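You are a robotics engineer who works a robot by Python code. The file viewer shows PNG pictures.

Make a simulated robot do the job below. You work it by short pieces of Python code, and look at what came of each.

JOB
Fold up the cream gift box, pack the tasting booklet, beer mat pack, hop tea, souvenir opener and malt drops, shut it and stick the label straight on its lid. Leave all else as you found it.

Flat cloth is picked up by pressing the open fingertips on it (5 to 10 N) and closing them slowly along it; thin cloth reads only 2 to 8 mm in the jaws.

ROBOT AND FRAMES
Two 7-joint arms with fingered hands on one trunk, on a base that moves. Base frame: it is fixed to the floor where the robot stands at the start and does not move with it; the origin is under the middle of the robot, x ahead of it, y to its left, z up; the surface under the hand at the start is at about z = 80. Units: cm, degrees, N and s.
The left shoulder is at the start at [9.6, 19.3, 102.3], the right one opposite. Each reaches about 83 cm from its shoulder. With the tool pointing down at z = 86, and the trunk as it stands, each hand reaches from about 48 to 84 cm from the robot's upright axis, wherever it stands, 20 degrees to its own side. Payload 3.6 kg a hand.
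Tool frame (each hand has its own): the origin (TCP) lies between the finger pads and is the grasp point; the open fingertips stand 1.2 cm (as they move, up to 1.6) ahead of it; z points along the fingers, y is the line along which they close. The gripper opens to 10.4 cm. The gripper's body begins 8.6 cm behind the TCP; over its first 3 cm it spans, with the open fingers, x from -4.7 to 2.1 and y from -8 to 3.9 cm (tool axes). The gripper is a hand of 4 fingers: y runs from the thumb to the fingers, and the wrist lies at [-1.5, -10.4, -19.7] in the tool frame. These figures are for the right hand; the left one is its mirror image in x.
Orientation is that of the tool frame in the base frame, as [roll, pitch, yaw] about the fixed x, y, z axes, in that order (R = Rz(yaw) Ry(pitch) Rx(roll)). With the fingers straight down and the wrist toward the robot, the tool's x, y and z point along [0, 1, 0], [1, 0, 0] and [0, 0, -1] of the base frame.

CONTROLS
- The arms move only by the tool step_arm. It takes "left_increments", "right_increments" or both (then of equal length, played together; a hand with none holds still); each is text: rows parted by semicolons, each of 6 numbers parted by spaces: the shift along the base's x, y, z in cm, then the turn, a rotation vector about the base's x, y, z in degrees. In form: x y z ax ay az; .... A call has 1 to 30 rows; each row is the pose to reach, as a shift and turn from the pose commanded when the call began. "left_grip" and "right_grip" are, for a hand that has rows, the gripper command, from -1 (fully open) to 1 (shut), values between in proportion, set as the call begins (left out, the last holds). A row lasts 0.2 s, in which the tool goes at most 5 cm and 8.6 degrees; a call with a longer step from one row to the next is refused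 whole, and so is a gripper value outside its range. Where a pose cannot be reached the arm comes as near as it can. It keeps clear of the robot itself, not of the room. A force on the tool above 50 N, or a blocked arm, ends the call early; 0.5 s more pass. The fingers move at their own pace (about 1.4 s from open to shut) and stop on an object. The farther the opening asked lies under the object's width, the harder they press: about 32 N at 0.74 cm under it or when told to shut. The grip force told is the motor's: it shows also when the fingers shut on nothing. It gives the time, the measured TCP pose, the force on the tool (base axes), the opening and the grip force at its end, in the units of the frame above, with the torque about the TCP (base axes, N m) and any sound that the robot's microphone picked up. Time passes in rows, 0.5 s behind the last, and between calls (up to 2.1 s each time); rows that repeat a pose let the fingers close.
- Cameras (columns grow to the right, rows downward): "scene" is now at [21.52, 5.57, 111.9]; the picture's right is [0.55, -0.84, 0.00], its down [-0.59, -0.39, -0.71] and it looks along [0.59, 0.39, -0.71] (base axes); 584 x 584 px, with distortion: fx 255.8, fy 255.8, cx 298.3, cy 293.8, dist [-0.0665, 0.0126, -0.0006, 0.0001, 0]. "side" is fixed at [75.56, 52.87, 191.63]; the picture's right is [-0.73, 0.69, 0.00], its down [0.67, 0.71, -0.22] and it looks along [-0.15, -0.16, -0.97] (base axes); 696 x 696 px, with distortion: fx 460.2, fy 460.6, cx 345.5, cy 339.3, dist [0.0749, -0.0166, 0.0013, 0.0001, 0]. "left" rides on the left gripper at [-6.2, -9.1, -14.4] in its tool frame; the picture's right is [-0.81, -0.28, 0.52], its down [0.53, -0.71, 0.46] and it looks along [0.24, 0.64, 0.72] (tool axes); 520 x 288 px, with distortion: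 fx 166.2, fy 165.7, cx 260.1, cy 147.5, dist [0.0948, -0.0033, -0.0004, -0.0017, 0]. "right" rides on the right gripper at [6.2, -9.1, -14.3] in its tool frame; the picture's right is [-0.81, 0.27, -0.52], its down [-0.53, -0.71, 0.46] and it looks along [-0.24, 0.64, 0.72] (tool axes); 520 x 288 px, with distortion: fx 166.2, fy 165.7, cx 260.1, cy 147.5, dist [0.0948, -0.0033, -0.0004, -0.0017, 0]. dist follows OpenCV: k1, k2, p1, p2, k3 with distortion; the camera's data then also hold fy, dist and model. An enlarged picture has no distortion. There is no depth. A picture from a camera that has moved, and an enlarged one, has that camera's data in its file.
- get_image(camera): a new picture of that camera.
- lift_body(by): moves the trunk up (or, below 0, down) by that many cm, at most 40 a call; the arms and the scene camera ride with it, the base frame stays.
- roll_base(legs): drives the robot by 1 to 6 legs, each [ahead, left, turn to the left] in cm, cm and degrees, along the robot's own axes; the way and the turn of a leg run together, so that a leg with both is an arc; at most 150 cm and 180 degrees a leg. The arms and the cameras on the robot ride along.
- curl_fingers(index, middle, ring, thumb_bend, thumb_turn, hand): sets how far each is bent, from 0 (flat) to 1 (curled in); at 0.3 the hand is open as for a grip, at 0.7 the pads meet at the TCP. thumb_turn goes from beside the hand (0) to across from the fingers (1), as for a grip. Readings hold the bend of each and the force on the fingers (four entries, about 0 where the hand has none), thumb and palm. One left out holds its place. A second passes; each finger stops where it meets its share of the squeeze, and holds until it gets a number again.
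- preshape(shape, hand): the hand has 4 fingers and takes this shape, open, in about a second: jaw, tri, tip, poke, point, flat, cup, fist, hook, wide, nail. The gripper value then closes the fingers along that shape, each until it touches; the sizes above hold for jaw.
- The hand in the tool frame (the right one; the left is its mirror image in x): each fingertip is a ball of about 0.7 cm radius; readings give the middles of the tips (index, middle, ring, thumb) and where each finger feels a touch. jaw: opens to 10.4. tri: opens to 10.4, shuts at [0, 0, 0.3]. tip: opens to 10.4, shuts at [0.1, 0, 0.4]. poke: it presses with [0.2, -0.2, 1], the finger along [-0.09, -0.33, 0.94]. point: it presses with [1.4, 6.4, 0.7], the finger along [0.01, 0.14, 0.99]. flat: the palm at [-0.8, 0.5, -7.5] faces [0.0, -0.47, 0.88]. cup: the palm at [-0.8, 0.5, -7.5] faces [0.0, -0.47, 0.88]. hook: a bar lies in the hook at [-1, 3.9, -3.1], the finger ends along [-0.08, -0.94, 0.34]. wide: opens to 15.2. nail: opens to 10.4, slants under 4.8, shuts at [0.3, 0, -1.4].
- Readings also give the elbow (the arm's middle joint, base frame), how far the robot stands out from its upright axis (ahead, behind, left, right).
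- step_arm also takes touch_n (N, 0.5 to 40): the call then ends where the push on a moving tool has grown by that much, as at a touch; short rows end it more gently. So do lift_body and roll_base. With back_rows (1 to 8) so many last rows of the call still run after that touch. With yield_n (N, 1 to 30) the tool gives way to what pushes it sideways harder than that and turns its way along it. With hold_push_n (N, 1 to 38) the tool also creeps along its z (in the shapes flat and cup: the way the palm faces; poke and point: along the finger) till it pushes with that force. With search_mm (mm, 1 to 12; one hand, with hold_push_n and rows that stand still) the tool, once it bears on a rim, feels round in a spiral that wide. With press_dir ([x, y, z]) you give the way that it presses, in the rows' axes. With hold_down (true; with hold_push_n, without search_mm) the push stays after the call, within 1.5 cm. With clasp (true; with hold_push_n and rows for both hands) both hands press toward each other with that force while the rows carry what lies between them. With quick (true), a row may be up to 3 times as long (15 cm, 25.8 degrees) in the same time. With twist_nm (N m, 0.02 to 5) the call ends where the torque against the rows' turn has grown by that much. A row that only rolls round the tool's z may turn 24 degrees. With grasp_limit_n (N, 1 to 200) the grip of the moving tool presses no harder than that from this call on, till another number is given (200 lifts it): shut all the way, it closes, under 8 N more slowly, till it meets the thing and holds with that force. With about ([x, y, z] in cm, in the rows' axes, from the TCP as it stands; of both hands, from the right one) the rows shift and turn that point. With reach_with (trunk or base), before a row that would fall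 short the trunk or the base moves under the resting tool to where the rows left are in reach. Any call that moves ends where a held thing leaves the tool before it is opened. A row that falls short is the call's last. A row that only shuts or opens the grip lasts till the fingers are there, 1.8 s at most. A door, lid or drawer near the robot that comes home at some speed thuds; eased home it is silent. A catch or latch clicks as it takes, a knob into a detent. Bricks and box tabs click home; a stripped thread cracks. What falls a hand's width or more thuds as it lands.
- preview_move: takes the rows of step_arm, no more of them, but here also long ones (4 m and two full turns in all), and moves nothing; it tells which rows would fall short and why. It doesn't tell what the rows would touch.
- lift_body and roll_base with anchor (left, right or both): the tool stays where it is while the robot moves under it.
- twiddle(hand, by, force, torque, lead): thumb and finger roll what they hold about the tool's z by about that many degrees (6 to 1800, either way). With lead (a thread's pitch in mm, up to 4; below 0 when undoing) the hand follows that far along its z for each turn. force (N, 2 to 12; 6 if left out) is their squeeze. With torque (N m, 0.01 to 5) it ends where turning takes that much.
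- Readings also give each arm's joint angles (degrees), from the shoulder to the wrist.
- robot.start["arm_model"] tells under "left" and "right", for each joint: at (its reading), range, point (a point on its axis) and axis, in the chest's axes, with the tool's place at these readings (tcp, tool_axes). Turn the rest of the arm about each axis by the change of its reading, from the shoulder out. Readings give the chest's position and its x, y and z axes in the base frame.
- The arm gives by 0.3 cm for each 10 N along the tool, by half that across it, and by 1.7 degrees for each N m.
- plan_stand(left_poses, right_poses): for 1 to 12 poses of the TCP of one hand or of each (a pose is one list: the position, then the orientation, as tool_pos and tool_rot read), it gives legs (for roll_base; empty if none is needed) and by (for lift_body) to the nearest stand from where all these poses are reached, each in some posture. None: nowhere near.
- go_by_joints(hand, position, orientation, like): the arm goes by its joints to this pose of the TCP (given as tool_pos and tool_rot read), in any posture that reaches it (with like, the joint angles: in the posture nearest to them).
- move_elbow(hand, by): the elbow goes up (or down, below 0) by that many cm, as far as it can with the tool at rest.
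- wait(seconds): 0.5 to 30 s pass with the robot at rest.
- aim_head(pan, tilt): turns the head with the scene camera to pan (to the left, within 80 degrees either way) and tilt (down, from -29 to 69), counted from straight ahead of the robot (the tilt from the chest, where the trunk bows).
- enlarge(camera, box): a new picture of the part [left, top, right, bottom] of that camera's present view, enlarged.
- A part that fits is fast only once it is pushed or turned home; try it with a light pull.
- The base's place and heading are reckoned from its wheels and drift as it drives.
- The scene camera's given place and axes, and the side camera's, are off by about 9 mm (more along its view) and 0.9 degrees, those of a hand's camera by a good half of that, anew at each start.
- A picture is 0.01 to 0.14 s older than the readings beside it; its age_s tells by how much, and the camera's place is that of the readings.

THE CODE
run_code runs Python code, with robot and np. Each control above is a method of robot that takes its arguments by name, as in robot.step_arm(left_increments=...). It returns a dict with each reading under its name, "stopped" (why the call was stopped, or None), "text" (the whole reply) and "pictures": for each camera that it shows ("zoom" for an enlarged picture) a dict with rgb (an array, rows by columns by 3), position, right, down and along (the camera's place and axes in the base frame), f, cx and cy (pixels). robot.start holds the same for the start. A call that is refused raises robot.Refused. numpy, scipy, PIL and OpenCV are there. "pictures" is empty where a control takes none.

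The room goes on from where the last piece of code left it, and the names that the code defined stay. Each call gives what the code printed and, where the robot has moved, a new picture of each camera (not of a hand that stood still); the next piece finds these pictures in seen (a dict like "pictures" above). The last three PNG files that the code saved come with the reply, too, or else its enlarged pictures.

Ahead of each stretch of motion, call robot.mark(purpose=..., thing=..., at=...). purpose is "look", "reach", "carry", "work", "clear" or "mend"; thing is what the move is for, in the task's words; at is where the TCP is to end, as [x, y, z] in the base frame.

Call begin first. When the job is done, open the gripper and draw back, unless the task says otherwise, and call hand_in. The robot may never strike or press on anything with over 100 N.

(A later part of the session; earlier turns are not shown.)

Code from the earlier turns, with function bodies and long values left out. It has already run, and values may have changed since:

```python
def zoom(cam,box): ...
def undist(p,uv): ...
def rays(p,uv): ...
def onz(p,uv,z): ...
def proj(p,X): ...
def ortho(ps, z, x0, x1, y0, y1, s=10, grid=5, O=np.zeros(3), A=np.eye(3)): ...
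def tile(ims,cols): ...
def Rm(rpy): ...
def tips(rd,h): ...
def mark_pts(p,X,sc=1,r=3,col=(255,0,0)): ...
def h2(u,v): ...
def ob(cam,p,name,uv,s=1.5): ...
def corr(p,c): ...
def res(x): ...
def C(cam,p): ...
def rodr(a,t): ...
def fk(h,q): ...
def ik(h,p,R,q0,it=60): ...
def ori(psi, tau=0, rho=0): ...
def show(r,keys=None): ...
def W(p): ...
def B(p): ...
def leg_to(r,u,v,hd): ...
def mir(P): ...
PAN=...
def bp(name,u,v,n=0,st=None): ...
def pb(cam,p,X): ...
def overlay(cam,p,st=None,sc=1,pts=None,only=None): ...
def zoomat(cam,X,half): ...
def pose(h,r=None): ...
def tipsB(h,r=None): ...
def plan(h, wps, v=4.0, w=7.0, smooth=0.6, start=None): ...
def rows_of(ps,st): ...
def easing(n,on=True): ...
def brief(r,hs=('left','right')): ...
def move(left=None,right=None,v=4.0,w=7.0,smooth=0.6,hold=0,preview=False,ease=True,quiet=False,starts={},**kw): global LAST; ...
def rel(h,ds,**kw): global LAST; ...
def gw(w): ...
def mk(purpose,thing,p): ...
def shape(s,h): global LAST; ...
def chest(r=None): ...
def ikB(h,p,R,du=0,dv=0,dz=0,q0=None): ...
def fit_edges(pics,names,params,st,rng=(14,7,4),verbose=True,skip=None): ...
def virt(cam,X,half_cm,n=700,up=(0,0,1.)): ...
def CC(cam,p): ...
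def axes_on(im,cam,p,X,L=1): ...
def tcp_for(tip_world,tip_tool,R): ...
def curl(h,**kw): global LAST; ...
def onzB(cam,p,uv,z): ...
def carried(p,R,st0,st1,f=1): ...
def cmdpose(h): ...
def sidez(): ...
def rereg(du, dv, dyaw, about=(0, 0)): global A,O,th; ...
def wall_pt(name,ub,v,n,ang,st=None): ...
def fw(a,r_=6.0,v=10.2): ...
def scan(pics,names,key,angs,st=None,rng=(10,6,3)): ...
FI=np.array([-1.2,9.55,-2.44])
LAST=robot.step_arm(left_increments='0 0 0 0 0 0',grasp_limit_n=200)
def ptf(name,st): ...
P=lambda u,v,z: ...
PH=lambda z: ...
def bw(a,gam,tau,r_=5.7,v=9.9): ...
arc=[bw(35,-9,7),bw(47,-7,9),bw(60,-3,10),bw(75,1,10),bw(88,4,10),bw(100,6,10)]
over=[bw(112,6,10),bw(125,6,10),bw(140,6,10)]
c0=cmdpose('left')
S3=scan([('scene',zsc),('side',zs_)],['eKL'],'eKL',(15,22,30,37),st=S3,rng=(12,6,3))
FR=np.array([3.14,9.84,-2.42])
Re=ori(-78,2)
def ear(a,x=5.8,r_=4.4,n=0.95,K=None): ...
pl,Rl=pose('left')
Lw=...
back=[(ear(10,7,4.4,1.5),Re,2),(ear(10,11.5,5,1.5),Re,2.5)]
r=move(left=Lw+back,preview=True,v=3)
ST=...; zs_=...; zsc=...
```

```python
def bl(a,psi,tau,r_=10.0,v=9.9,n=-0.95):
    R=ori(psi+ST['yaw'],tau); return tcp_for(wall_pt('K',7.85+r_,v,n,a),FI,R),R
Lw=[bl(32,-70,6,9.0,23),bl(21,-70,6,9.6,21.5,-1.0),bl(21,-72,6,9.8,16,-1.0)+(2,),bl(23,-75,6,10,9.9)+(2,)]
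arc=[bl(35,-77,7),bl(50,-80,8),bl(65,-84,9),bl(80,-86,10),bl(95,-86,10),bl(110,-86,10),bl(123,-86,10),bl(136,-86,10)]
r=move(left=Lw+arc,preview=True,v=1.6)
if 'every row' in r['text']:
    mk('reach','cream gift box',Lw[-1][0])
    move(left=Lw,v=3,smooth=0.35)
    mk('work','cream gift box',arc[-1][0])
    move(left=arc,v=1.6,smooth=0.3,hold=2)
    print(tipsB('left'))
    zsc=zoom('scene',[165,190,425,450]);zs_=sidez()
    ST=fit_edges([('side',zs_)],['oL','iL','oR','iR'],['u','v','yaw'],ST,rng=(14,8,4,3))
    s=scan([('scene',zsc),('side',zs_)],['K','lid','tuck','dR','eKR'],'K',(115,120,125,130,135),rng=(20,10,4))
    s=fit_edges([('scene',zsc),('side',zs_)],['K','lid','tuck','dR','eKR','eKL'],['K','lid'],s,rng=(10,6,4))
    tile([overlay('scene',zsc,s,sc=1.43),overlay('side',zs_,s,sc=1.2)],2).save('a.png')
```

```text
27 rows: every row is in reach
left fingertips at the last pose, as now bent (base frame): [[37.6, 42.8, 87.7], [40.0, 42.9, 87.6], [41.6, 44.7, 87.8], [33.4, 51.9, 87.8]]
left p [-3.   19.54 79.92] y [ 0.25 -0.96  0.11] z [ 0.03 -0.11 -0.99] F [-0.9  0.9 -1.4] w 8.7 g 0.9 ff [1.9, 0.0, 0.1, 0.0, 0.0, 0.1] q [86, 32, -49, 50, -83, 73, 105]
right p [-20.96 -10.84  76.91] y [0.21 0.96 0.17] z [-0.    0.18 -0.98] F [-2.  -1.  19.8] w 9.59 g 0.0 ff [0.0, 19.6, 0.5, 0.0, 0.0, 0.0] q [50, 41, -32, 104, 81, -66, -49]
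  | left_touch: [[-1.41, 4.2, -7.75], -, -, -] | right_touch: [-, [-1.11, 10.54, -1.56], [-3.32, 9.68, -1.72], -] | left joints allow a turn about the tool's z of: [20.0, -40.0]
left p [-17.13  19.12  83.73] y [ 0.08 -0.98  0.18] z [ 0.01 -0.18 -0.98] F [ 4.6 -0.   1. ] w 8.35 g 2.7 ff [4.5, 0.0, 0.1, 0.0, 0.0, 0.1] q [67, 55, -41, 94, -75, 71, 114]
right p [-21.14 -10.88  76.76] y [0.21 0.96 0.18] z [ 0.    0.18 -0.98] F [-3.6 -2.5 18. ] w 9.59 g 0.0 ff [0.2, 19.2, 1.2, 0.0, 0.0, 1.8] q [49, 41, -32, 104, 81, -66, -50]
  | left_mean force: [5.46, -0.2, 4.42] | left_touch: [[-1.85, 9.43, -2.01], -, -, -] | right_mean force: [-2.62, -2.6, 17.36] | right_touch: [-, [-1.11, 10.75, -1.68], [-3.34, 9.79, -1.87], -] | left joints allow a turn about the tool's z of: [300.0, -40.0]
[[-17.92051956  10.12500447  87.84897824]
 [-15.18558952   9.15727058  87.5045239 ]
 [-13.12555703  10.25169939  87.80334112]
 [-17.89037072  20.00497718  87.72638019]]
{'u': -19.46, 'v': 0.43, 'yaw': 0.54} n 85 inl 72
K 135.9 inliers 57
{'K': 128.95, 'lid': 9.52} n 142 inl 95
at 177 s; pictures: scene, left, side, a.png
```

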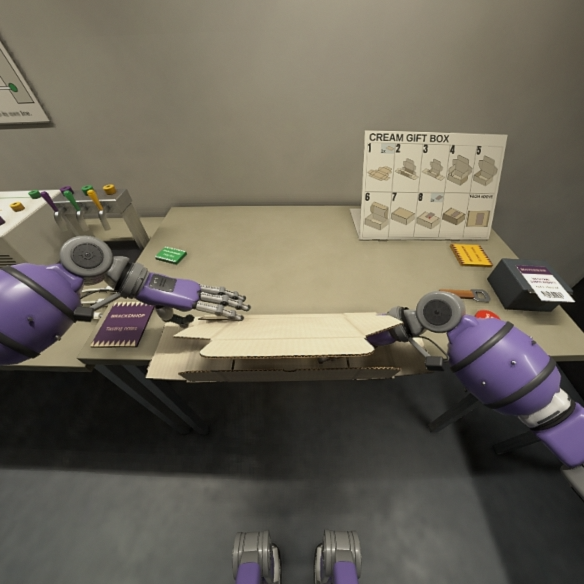

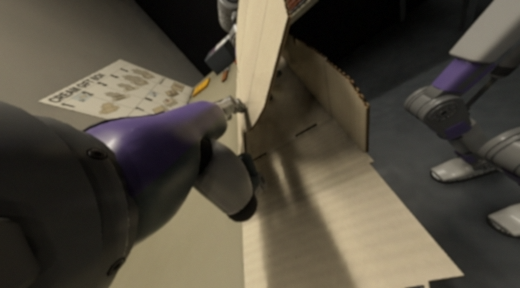

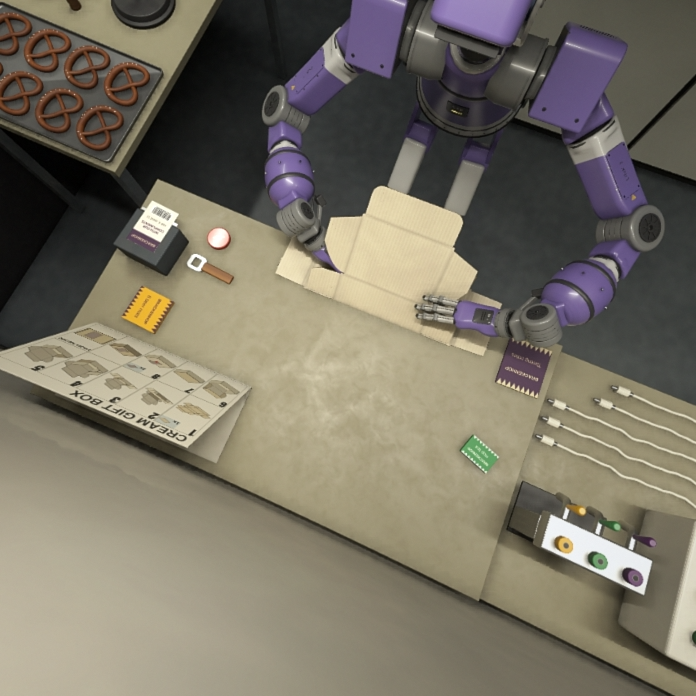

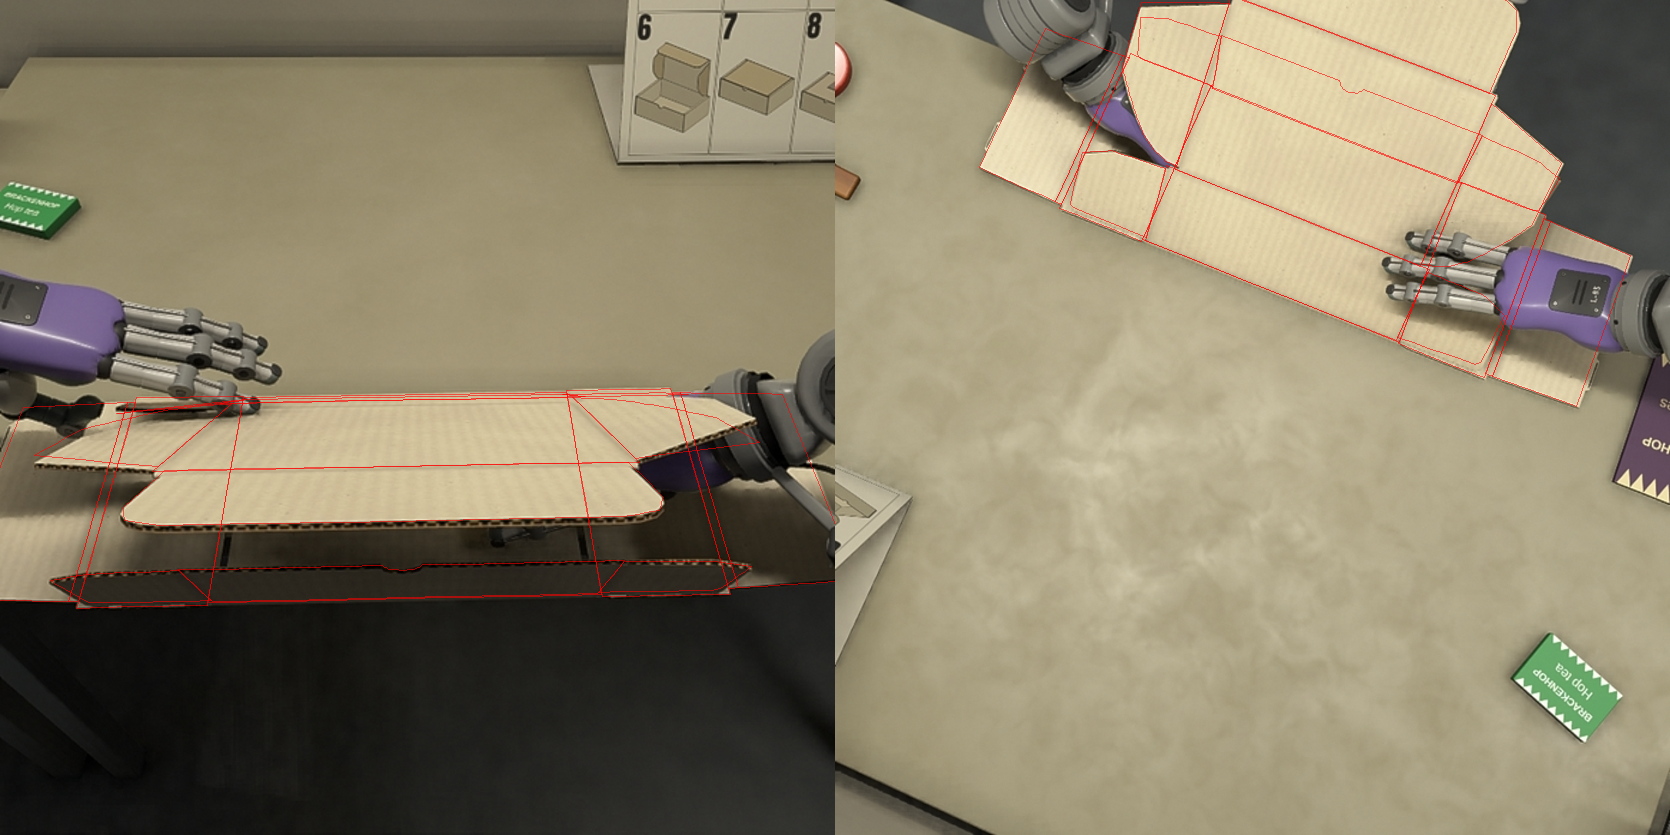

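```python
Lw=[bl(120,-86,10),bl(105,-86,10),bl(90,-86,10),bl(78,-86,10,10,12)]
mk('clear','cream gift box',Lw[-1][0])
move(left=Lw,v=1.8,smooth=0.3)
def look_box(box=[165,130,445,410]):
    global zsc,zs_
    zsc=zoom('scene',box);zs_=sidez();return [('scene',zsc),('side',zs_)]
def show_box(s=None,pts=None): tile([overlay('scene',zsc,s,sc=1.43,pts=pts),overlay('side',zs_,s,sc=1.2,pts=pts)],2).save('a.png')
pics=look_box()
ST=fit_edges([('side',zs_)],['oL','iL','oR','iR'],['u','v','yaw'],ST,rng=(14,8,4,3))
ST=scan(pics,['K','eKR','eKL'],'K',(80,85,90,95,100,105),rng=(10,6,4))
ST=scan(pics,['lid','tuck','dR'],'lid',(-4,0,4,8,12),rng=(14,8,4))
ST=scan(pics,['eKL'],'eKL',(-5,0,5,10));ST=scan(pics,['dL'],'dL',(0,7,14));ST=scan(pics,['F','eFL','eFR'],'F',(72,78,84))
show_box()
```

```text
left p [-8.5  21.74 85.76] y [ 0.06 -0.98  0.17] z [ 0.01 -0.17 -0.99] F [-0.9 -0.7  0.1] w 8.41 g 0.0 ff [0.0, 0.0, 0.1, 0.1, 0.0, 0.1] q [84, 42, -44, 65, -76, 84, 104]
right p [-21.11 -10.79  76.81] y [0.2  0.96 0.18] z [ 0.    0.18 -0.98] F [-0.9  2.6 21.4] w 9.59 g 0.0 ff [0.0, 19.0, 2.0, 0.0, 0.0, 0.1] q [49, 41, -32, 104, 81, -66, -50]
  | right_touch: [-, [-1.07, 10.53, -1.59], [-3.28, 9.54, -1.81], -] | left joints allow a turn about the tool's z of: [60.0, -50.0]
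{'u': -19.39, 'v': 0.56, 'yaw': 0.57} n 96 inl 72
K 87.6 inliers 67
lid 2.3 inliers 93
eKL 5.3 inliers 37
dL 1.3 inliers 42
F 78.5 inliers 115
at 179 s; pictures: scene, left, side, a.png
```

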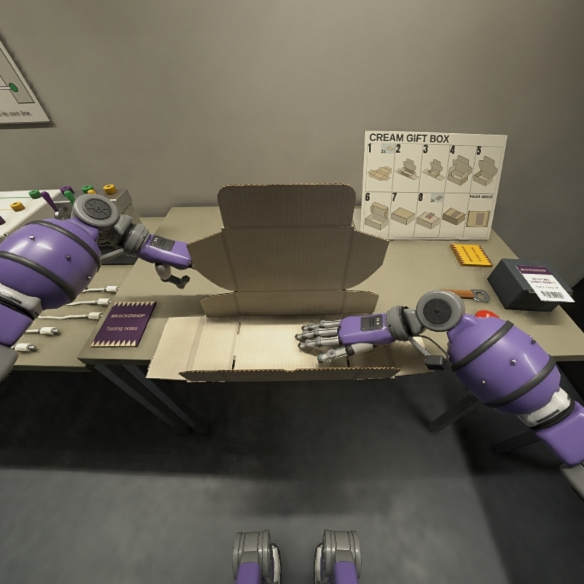

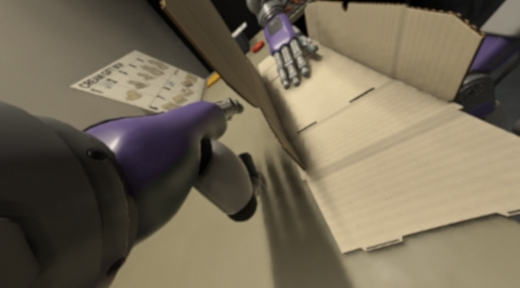

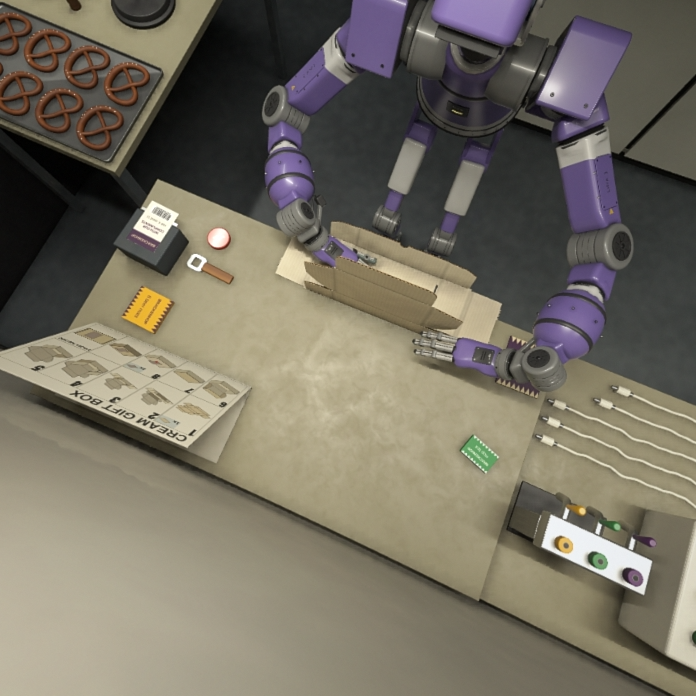

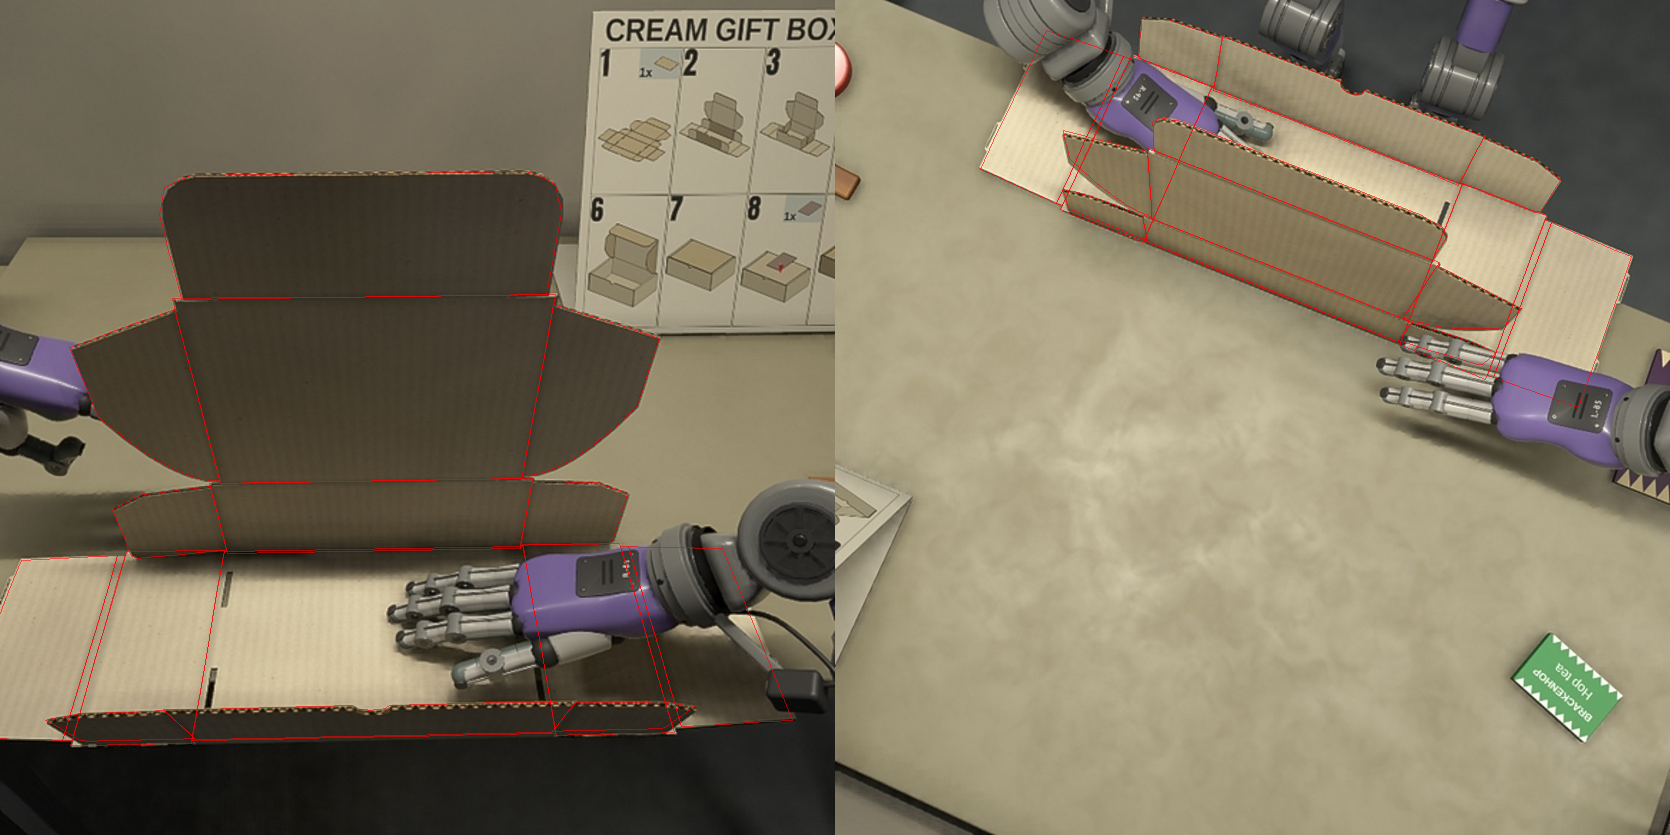

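```python
FL={'left':np.array([[-1.14,9.54,-2.34],[1.06,10.57,-1.93],[3.14,9.84,-2.42]])}
FL['right']=FL['left']*[-1,1,1]
def ear_pose(h,name,eps,R,x,r_,wall=88,gap=0.86,fi=None):
    s=1 if name[-1]=='L' else -1; wn=name[1]; sg=-1 if wn=='F' else 1
    st=dict(ST,**{name:eps,wn:wall}); Rp,t=ptf(name,st); nrm=-Rp[:,2]
    off=FL[h]@R.T; k=int(np.argmin(off@nrm)) if fi is None else fi
    return bp(name,sg*(7.85+r_),s*(11.8+x),-gap,st)-off[k],R,k
yw=ST['yaw']
spec=[(0,-80,5.8,5.2,78,2.2),(5,-80,5.8,5.2,82,.86),(25,-82,5.8,5.2,88,.86),(50,-85,6.0,5.0,88,.86),(72,-88,6.5,4.6,88,.86),(92,-92,5.5,4.0,88,.86),(112,-96,5.0,3.3,88,.86),(135,-99,5.2,2.5,88,.86)]
E=[ear_pose('left','eFL',e,ori(ps+yw,-18),x,r_,wl,g) for e,ps,x,r_,wl,g in spec]
for e in E: print(np.round(e[0],1),e[2],np.round(e[0]+FL['left']@e[1].T-[ST['u'],ST['v'],80.25],1).tolist())
pl,Rl=pose('left')
app=[(pl+[-0.3,9,0.5],ori(-84,4)),(E[0][0]+[8,7,3],ori(-80,-10)),(E[0][0]+[-0.5,5,0.5],E[0][1]),E[0][:2]]
fold=[e[:2] for e in E[1:]]
out=[ear_pose('left','eFL',112,ori(-96+yw,-18),5.0,3.0)[:2],ear_pose('left','eFL',90,ori(-92+yw,-18),5.5,3.5,gap=3.5)[:2]]
r=move(left=app+fold+out,preview=True)
```

```text
[-35.6  27.4  85.6] 2 [[-15.5, 17.0, 4.6], [-13.2, 16.6, 3.9], [-11.3, 17.5, 4.6]]
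[-33.4  27.5  86.1] 2 [[-13.4, 17.1, 5.1], [-11.0, 16.6, 4.4], [-9.1, 17.6, 5.1]]
[-30.5  27.4  86.2] 2 [[-10.8, 17.0, 5.3], [-8.5, 16.5, 4.6], [-6.5, 17.4, 5.3]]
[-27.6  26.6  86.1] 2 [[-8.4, 16.2, 5.2], [-6.2, 15.5, 4.4], [-4.1, 16.3, 5.1]]
[-25.2  25.1  85.8] 2 [[-6.5, 14.7, 4.8], [-4.3, 14.0, 4.1], [-2.2, 14.6, 4.8]]
[-22.8  23.7  85.9] 1 [[-4.8, 13.4, 4.9], [-2.6, 12.4, 4.2], [-0.5, 12.9, 4.9]]
[-22.6  22.   85.2] 1 [[-5.2, 11.8, 4.2], [-3.1, 10.7, 3.5], [-1.0, 11.0, 4.2]]
[-20.6  18.8  83.6] 0 [[-3.7, 8.7, 2.6], [-1.7, 7.5, 1.9], [0.4, 7.8, 2.6]]
19 rows: every row is in reach
left fingertips at the last pose, as now bent (base frame): [[29.2, 46.2, 84.6], [31.6, 46.3, 83.8], [33.4, 47.8, 84.6], [26.4, 54.5, 89.3]]
at 179 s; pictures: scene, side
```

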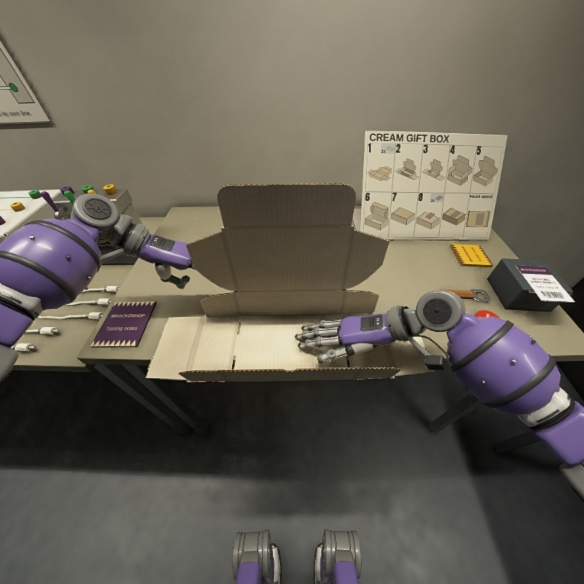

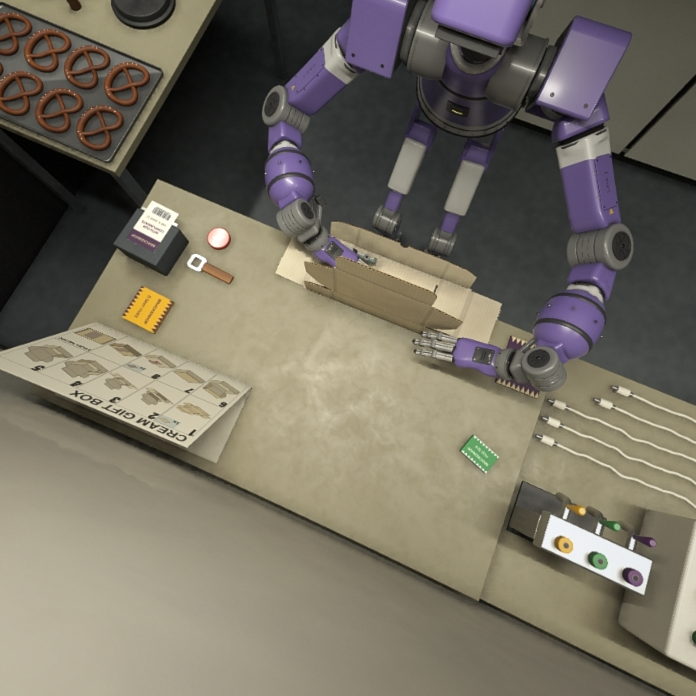

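```python
print(ST)
for nm in ['app','fold','out']:
    L=globals()[nm]
    print(nm)
    for it in L:
        print('  ',np.round(it[0],1), np.round(it[1][:,1],2), it[2:] )
pics=look_box(); show_box()
print(FL)
```

```text
{'u': np.float64(-19.388621474039255), 'v': np.float64(0.5618727205022236), 'yaw': np.float64(0.567447975159121), 'F': np.float64(78.52281393230368), 'tilt': 0, 'K': np.float64(87.58493757456301), 'eKL': np.float64(5.286644468553946), 'lid': np.float64(2.317448021819119), 'dL': np.float64(1.2727072447158385)}
app
   [-8.8 30.7 86.3] [ 0.1  -0.99  0.07] ()
   [-27.6  34.4  88.6] [ 0.17 -0.97 -0.17] ()
   [-36.1  32.4  86.1] [ 0.17 -0.93 -0.31] ()
   [-35.6  27.4  85.6] [ 0.17 -0.93 -0.31] ()
fold
   [-33.4  27.5  86.1] [ 0.17 -0.93 -0.31] ()
   [-30.5  27.4  86.2] [ 0.14 -0.94 -0.31] ()
   [-27.6  26.6  86.1] [ 0.09 -0.95 -0.31] ()
   [-25.2  25.1  85.8] [ 0.04 -0.95 -0.31] ()
   [-22.8  23.7  85.9] [-0.02 -0.95 -0.31] ()
   [-22.6  22.   85.2] [-0.09 -0.95 -0.31] ()
   [-20.6  18.8  83.6] [-0.14 -0.94 -0.31] ()
out
   [-22.5  22.   84.9] [-0.09 -0.95 -0.31] ()
   [-22.8  26.5  85.4] [-0.02 -0.95 -0.31] ()
{'left': array([[-1.14,  9.54, -2.34],
       [ 1.06, 10.57, -1.93],
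       [ 3.14,  9.84, -2.42]]), 'right': array([[ 1.14,  9.54, -2.34],
       [-1.06, 10.57, -1.93],
       [-3.14,  9.84, -2.42]])}
at 179 s; pictures: a.png
```

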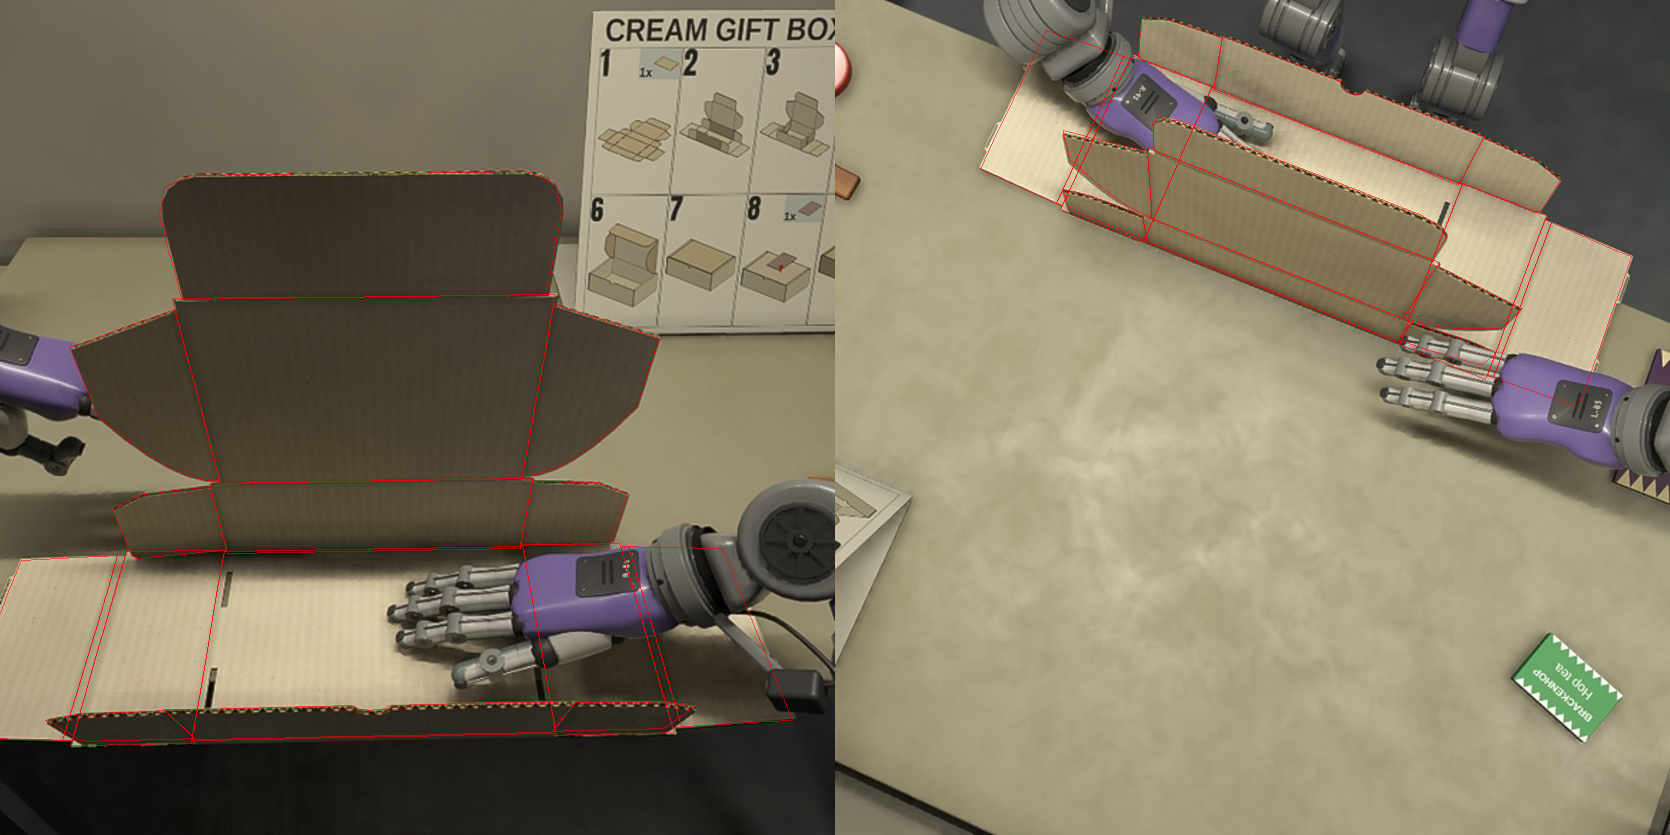

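```python
mk('reach','front-left ear of the gift box',app[-1][0])
r=move(left=app)
if not r.get('stopped'):
    mk('work','front-left ear of the gift box',fold[-1][0])
    r=move(left=fold,v=1.3,smooth=0.3)
pics=look_box(); show_box(dict(ST,F=88,eFL=128))
print(tipsB('left'))
```

```text
left p [-35.41  27.24  85.63] y [ 0.18 -0.93 -0.31] z [-0.06  0.31 -0.95] F [ 0.3 -0.3 -0.1] w 8.41 g 0.0 ff [0.1, 0.0, 0.0, 0.1, 0.0, 0.0] q [55, 92, -43, 138, -92, 61, 145]
right p [-21.11 -10.8   76.81] y [0.2  0.96 0.18] z [ 0.    0.18 -0.98] F [-0.3  1.5 20.8] w 9.59 g 0.0 ff [0.0, 19.6, 1.5, 0.1, 0.2, 0.0] q [49, 41, -32, 104, 81, -66, -50]
  | right_touch: [-, [-1.04, 10.51, -1.58], [-3.31, 9.62, -1.76], -] | left joints allow a turn about the tool's z of: [200.0, -10.0]
left p [-20.84  18.81  83.55] y [-0.14 -0.94 -0.3 ] z [ 0.04  0.3  -0.95] F [0.6 1.6 1.7] w 8.6 g 1.1 ff [1.5, 0.1, 0.0, 0.1, 0.1, 0.0] q [76, 49, -50, 108, -99, 90, 129]
right p [-21.08 -10.82  76.79] y [0.2  0.96 0.18] z [ 0.    0.18 -0.98] F [-2.  -0.2 19.9] w 9.59 g 0.0 ff [0.1, 20.0, 0.1, 0.1, 0.0, 0.1] q [49, 41, -32, 104, 81, -66, -50]
  | left_touch: [[-1.69, 10.65, -2.65], -, -, -] | right_touch: [-, [-1.1, 10.61, -1.54], -, -] | left joints allow a turn about the tool's z of: [320.0, -40.0]
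[[-23.56264689   8.84287649  83.24230069]
 [-21.29972103   8.18573325  82.07674104]
 [-19.03779084   8.28557594  82.84081123]
 [-21.65075457  17.87544332  87.52331741]]
at 186 s; pictures: scene, left, side, a.png
```

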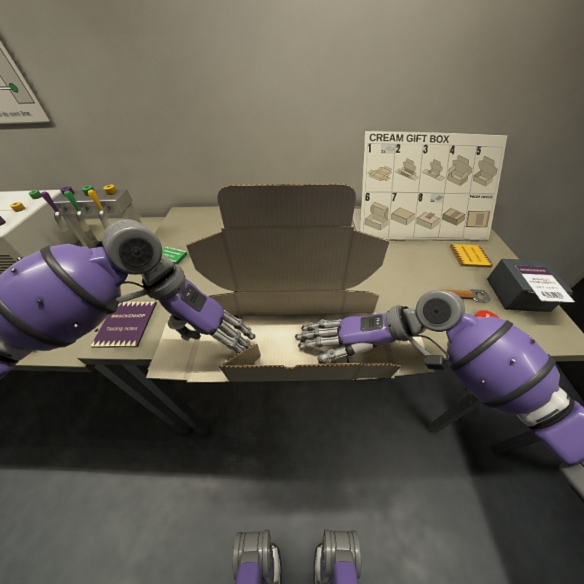

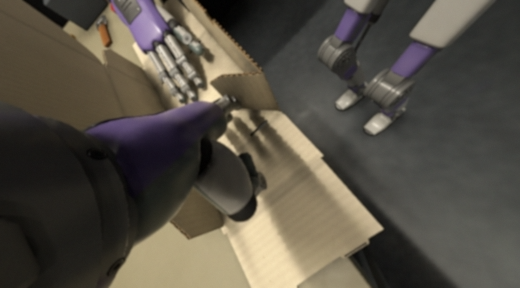

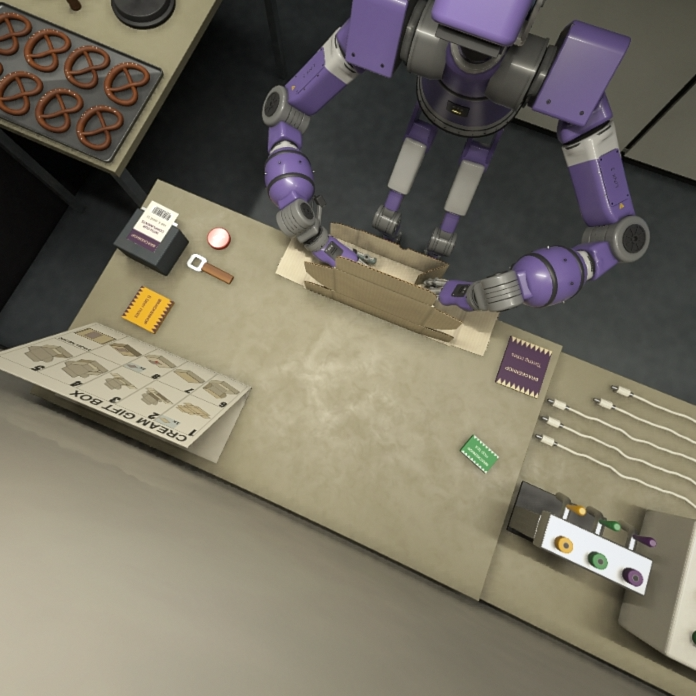

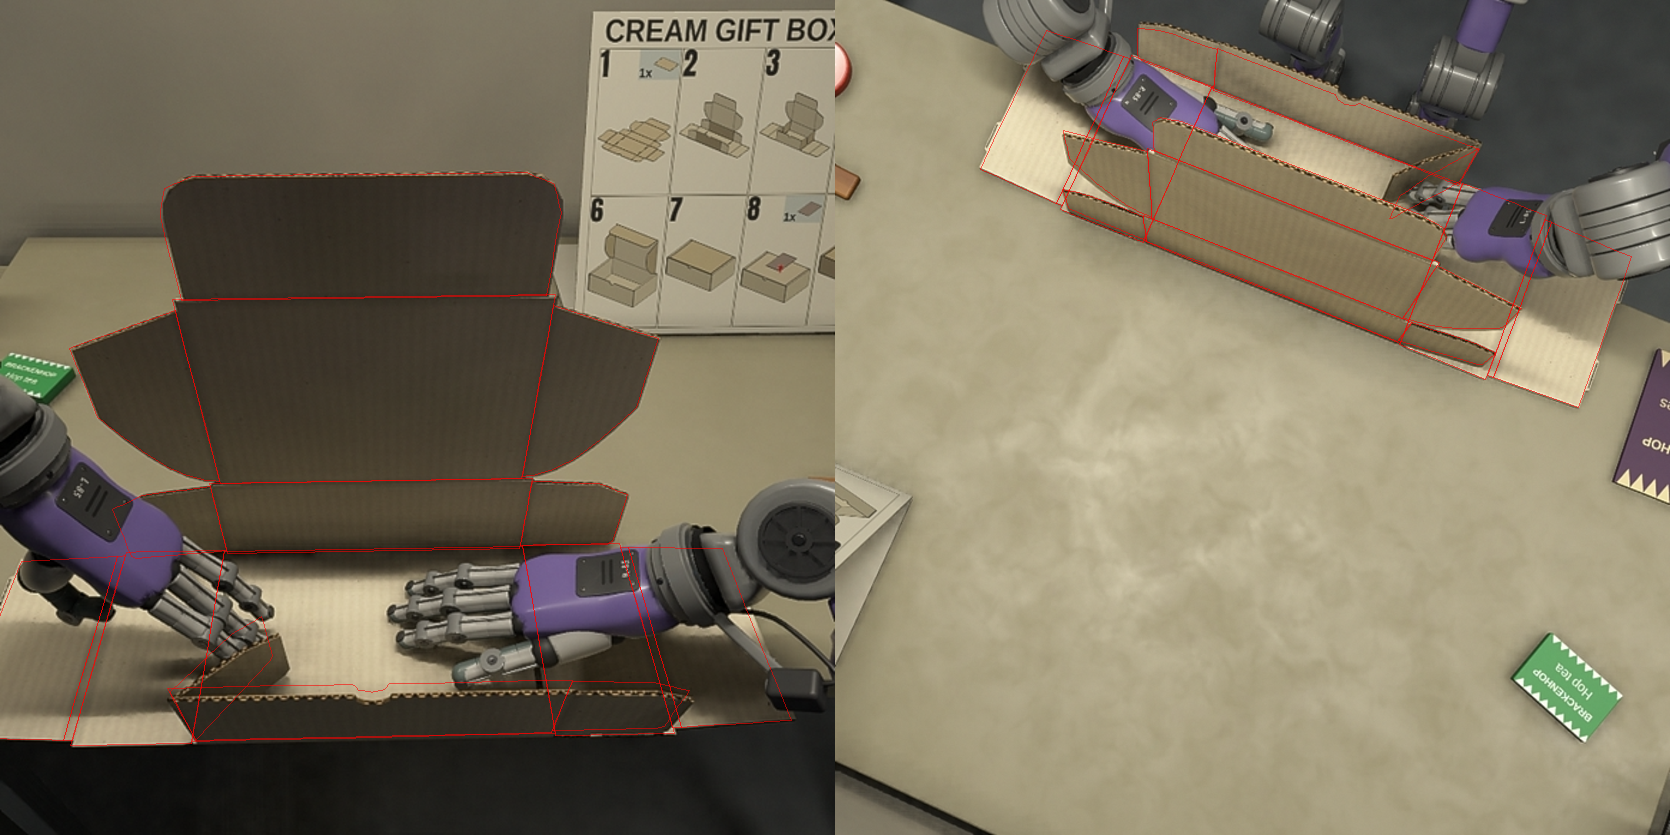

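```python
s=fit_edges(pics,['F','eFL','eFR'],['F','eFL','eFR'],dict(ST,F=85,eFL=134,eFR=0),rng=(8,5,3))
mk('clear','front-left ear of the gift box',out[-1][0])
r=move(left=out,v=2.5)
pics=look_box()
s=fit_edges(pics,['F','eFR'],['F'],dict(ST,F=84),rng=(8,5,3))
s=scan(pics,['eFL'],'eFL',[80,86,92,98,104],st=s)
show_box(s)
```

```text
{'F': 83.45, 'eFL': 141.85, 'eFR': 0.17} n 124 inl 90
left p [-22.59  26.56  85.33] y [-0.03 -0.95 -0.31] z [ 0.02  0.31 -0.95] F [-0.7  0.1  0.6] w 8.48 g 0.0 ff [0.1, 0.0, 0.1, 0.0, 0.0, 0.0] q [71, 63, -43, 110, -94, 86, 126]
right p [-21.09 -10.83  76.76] y [0.2  0.96 0.18] z [ 0.    0.18 -0.98] F [-2.3 -0.8 20. ] w 9.59 g 0.1 ff [0.0, 19.6, 0.4, 0.0, 0.0, 0.0] q [49, 41, -32, 104, 81, -66, -50]
  | right_touch: [-, [-1.11, 10.59, -1.57], [-3.29, 9.73, -1.87], -] | left joints allow a turn about the tool's z of: [320.0, -40.0]
{'F': 83.58} n 91 inl 80
eFL 93.6 inliers 20
at 187 s; pictures: scene, left, side, a.png
```

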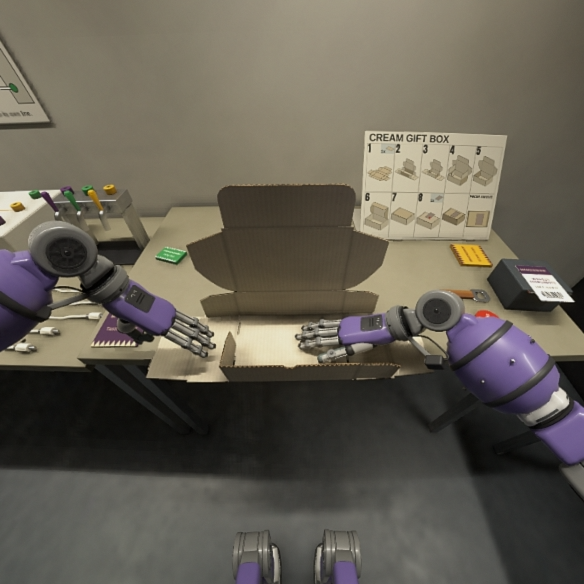

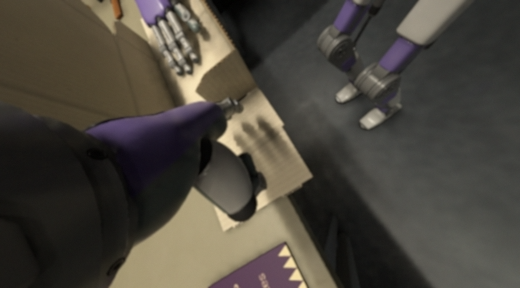

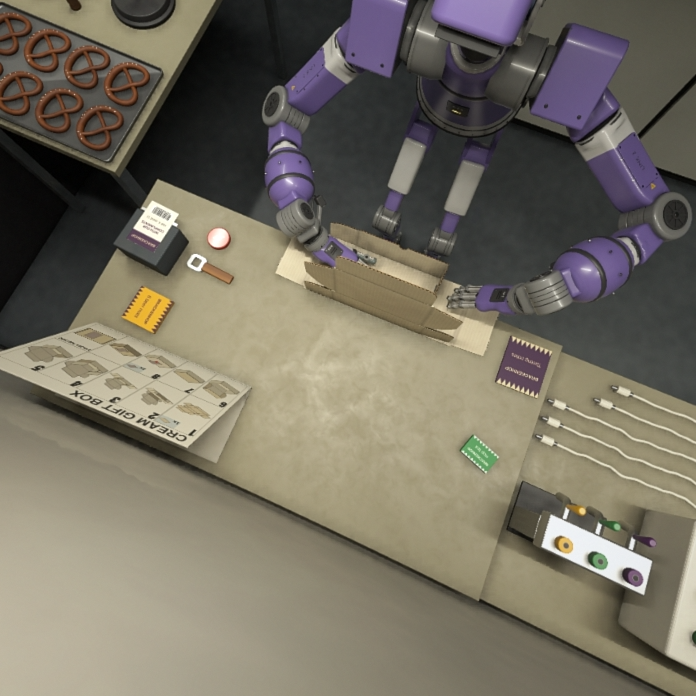

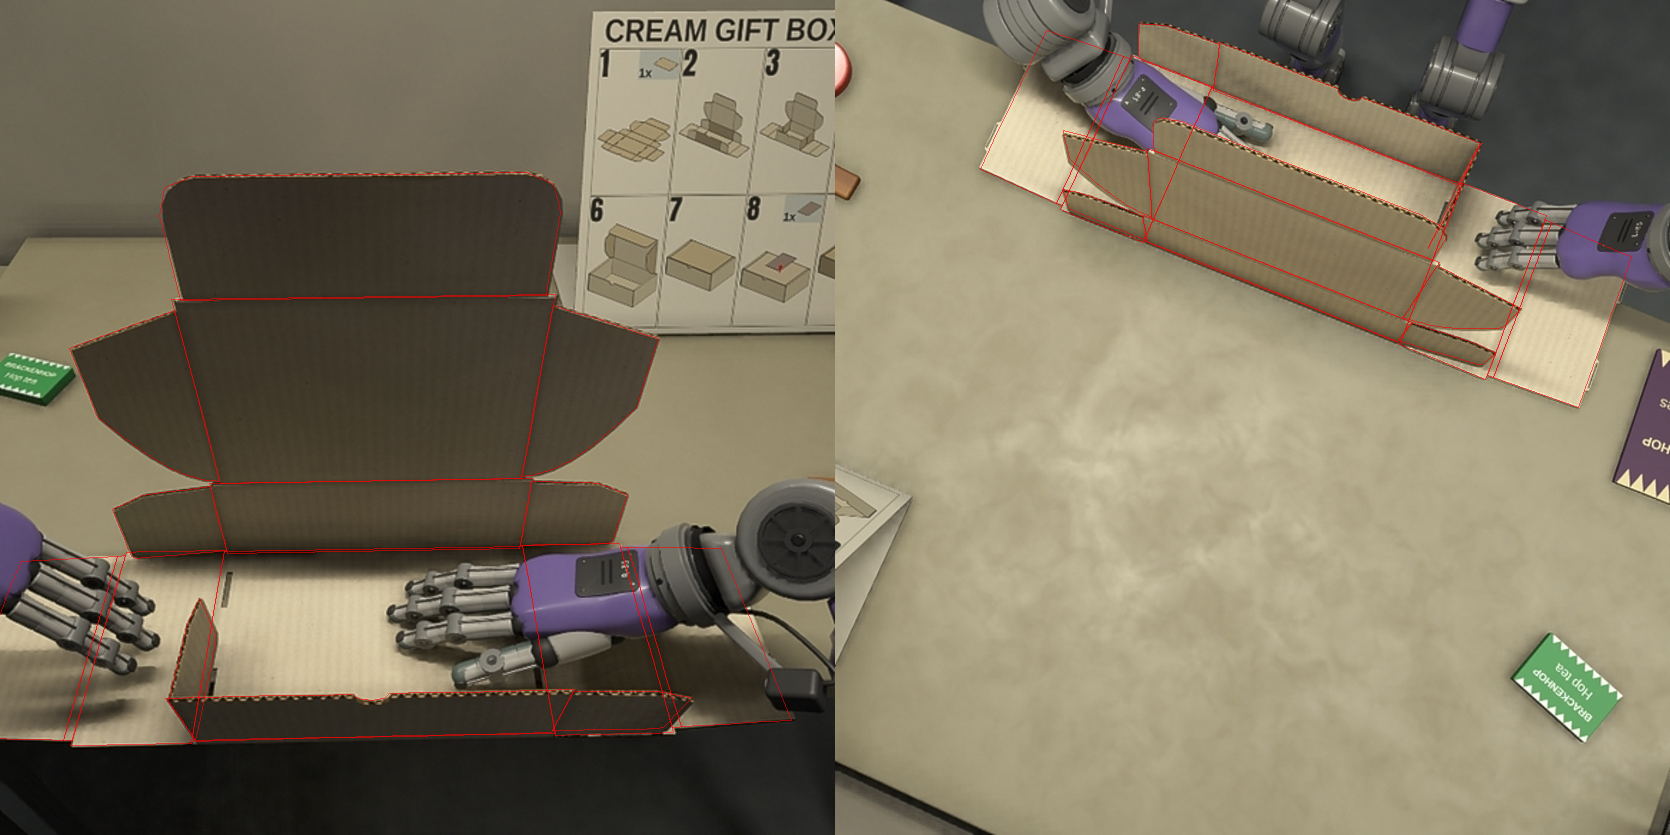

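```python
ST.update(F=s['F'],eFL=s['eFL'])
from matplotlib.path import Path as MP
```

```text
Traceback (most recent call last):
  File "code63", line 3, in <module>
    from matplotlib.path import Path as MP
ModuleNotFoundError: No module named 'matplotlib'
at 187 s; pictures: none, as the robot has not moved
```

```python
ST.update(F=s['F'],eFL=s['eFL'])
def pdist(name,X,st):
    R,t=ptf(name,st);L=(X-t)@R;poly=np.array(PAN[name][3],float);q=L[:,:2]
    a=poly;b=np.roll(poly,-1,0);d=b-a
    tt=np.clip(((q[:,None]-a)*d).sum(2)/(d*d).sum(1),0,1);e=np.linalg.norm(q[:,None]-(a+tt[...,None]*d),axis=2).min(1)
    cr=((a[:,1]>q[:,None,1])!=(b[:,1]>q[:,None,1]))&(q[:,None,0]<d[:,0]*(q[:,None,1]-a[:,1])/(d[:,1]+1e-12)+a[:,0])
    e[cr.sum(1)%2==1]=0
    return np.hypot(e,L[:,2])-0.15
fd=np.array([0,0.883,0.469]);pn=np.array([0,-0.469,0.883])
def flat_model(h,thumb=None,fingers=(0,1,2)):
    sx=1 if h=='left' else -1;P=[];N=[]
    for k in fingers:
        for s_ in np.arange(0,9.1,1.0):
            P.append(np.r_[FL[h][k]-fd*s_-pn*min(s_*0.08,0.4),0.72+min(s_*0.06,0.3)]);N.append('f%d_%d'%(k,s_))
    c=FL[h][1].copy();c[0]=0
    for s_ in np.arange(10,19,1.5):
        for x in (-0.9,1.1,3.1):
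            P.append(np.r_[c+[sx*x,0,0]-fd*s_-pn*0.8,1.7]);N.append('palm')
    w=np.array([sx*1.5,-10.4,-19.7]);e=c+[sx*1.2,0,0]-fd*19-pn*1.0
    for a in (0,0.5,1): P.append(np.r_[e+(w-e)*a,3.8+a]);N.append('wrist')
    P.append([-sx*6.2,-9.1,-14.4,2.6]);N.append('cam')
    if thumb is not None:
        b=np.array([-sx*0.5,-4.0,-9.5])
        for a in np.linspace(0,1,5): P.append(np.r_[thumb+(b-thumb)*a,0.9+a*0.9]);N.append('thumb')
    return np.array(P),N
def clear(M,p,R,st,names,skip=()):
    P,N=M;X=P[:,:3]@R.T+p;o={}
    for n in names:
        d=(X[:,2]-80.35 if n=='tab' else pdist(n,X,st))-P[:,3]
        for i,nn in enumerate(N):
            if (n,nn) in skip: d[i]=99
        k=d.argmin();o[n]='%.1f %s'%(d[k],N[k])
    return o
print(LAST['left_fingertips'],LAST['right_fingertips'])
ML=flat_model('left',np.array(LAST['left_fingertips'][3]))
seq=[]
for eps,psi,tau,x,r_ in [(-8,-88,-22,5.6,3.4),(15,-88,-22,5.6,3.4),(40,-84,-23,5.6,3.4),(62,-75,-25,5.5,3.3),(84,-62,-27,5.4,3.1),(106,-48,-29,5.2,2.8),(122,-38,-30,5.1,2.6),(133,-32,-30,5.0,2.5)]:
    R=ori(psi,tau);p,R,k=ear_pose('left','eKL',eps,R,x,r_,wall=88,fi=0);seq.append((p,R))
    print(eps,np.round(p,1),clear(ML,p,R,dict(ST,eKL=max(eps,5)),['eKL','dL','lid','K','eFL','F','tab'],skip=[('eKL','f0_0'),('eKL','f0_1')]))
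```

```text
[[-1.21, 9.51, -2.46], [1.09, 10.66, -1.96], [3.3, 9.89, -2.43], [-0.69, -0.21, -4.1]] [[1.19, 9.63, -2.53], [-1.05, 10.79, -1.91], [-3.26, 9.84, -2.47], [4.12, 5.63, -4.73]]
-8 [-9.2 27.6 85. ] {'eKL': '1.0 f0_3', 'dL': '4.2 palm', 'lid': '7.0 f0_1', 'K': '4.8 f0_0', 'eFL': '11.0 f0_0', 'F': '17.7 f0_0', 'tab': '1.8 f1_0'}
15 [-11.4  27.8  85.1] {'eKL': '0.1 f0_2', 'dL': '4.1 palm', 'lid': '6.9 f1_1', 'K': '4.3 f1_0', 'eFL': '9.3 f0_0', 'F': '15.6 f0_0', 'tab': '1.8 f1_0'}
40 [-14.4  27.   85.3] {'eKL': '0.4 f0_2', 'dL': '3.5 palm', 'lid': '6.2 f1_2', 'K': '3.4 f1_0', 'eFL': '7.0 f0_0', 'F': '13.2 f0_0', 'tab': '1.9 f1_0'}
62 [-17.4  25.3  85.6] {'eKL': '0.6 f0_2', 'dL': '2.7 palm', 'lid': '5.6 f2_2', 'K': '2.9 f1_0', 'eFL': '4.9 f0_0', 'F': '11.3 f0_0', 'tab': '1.8 f1_0'}
84 [-20.3  22.8  85.8] {'eKL': '0.6 f1_0', 'dL': '2.8 palm', 'lid': '5.0 f2_2', 'K': '2.5 f2_0', 'eFL': '3.1 f0_0', 'F': '9.6 f0_5', 'tab': '1.6 f1_0'}
106 [-22.3  19.6  85.8] {'eKL': '0.3 f1_0', 'dL': '3.2 palm', 'lid': '4.4 f2_3', 'K': '1.9 f2_0', 'eFL': '1.7 f0_5', 'F': '7.7 thumb', 'tab': '1.3 f1_0'}
122 [-23.1  17.1  85.8] {'eKL': '0.1 f1_0', 'dL': '3.2 f2_5', 'lid': '3.9 f2_4', 'K': '1.4 f2_0', 'eFL': '1.3 f0_6', 'F': '6.1 thumb', 'tab': '1.1 f1_0'}
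133 [-23.2  15.6  85.6] {'eKL': '-0.1 f1_0', 'dL': '3.1 f2_5', 'lid': '3.5 f2_4', 'K': '1.0 f2_0', 'eFL': '1.6 thumb', 'F': '5.6 thumb', 'tab': '1.0 f1_0'}
at 187 s; pictures: none, as the robot has not moved
```

```python
R0=ori(-89,-21);R1=ori(-88,-22)
ti=FL['left'][0]
app=[(np.array([-20.0,20.8,84.4])-R0@ti,R0),(np.array([-14.0,22.6,84.4])-R1@ti,R1),(np.array([-9.6,22.0,84.0])-R1@ti,R1),seq[0]]
fold=seq[1:]
for p,R in app: print(clear(ML,p,R,ST,['eKL','dL','tab']))
r=move(left=app+fold,preview=True)
if 'every row is in reach' in r['text']:
    mk('reach','back-left ear of the gift box',app[-1][0])
    r=move(left=app,v=3.0,smooth=0.4)
    if not r.get('stopped'):
        mk('work','back-left ear of the gift box',fold[-1][0])
        r=move(left=fold,v=1.5,w=5,smooth=0.3)
    pics=look_box()
    s=fit_edges(pics,['K','lid','tuck','dL','dR','eKR'],['K','lid'],ST,rng=(12,6,3))
    s=scan(pics,['eKL'],'eKL',[120,126,132,138,144],st=s);show_box(s)
    print(tipsB('left'))
```

```text
{'eKL': '2.7 f2_0', 'dL': '7.4 palm', 'tab': '2.6 f1_0'}
{'eKL': '1.3 f1_0', 'dL': '7.9 palm', 'tab': '2.6 f1_0'}
{'eKL': '2.6 f0_0', 'dL': '7.6 palm', 'tab': '2.2 f1_0'}
{'eKL': '1.1 f0_3', 'dL': '4.2 palm', 'tab': '1.8 f1_0'}
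15 rows: left hand would fall short: row 13, 14, 15 (row 13: joint 6, 7 at its end (1 is at the shoulder); short by 1.9 cm and 7.0 degrees; another posture of the arm reaches the last pose; with reach_with the robot looks for a place from which the rows are in reach)
left fingertips at the last pose, as now bent (base frame): [[39.8, 43.0, 83.0], [40.7, 45.2, 82.1], [40.5, 47.5, 82.8], [32.2, 44.7, 89.4]]
at 187 s; pictures: scene, side
```

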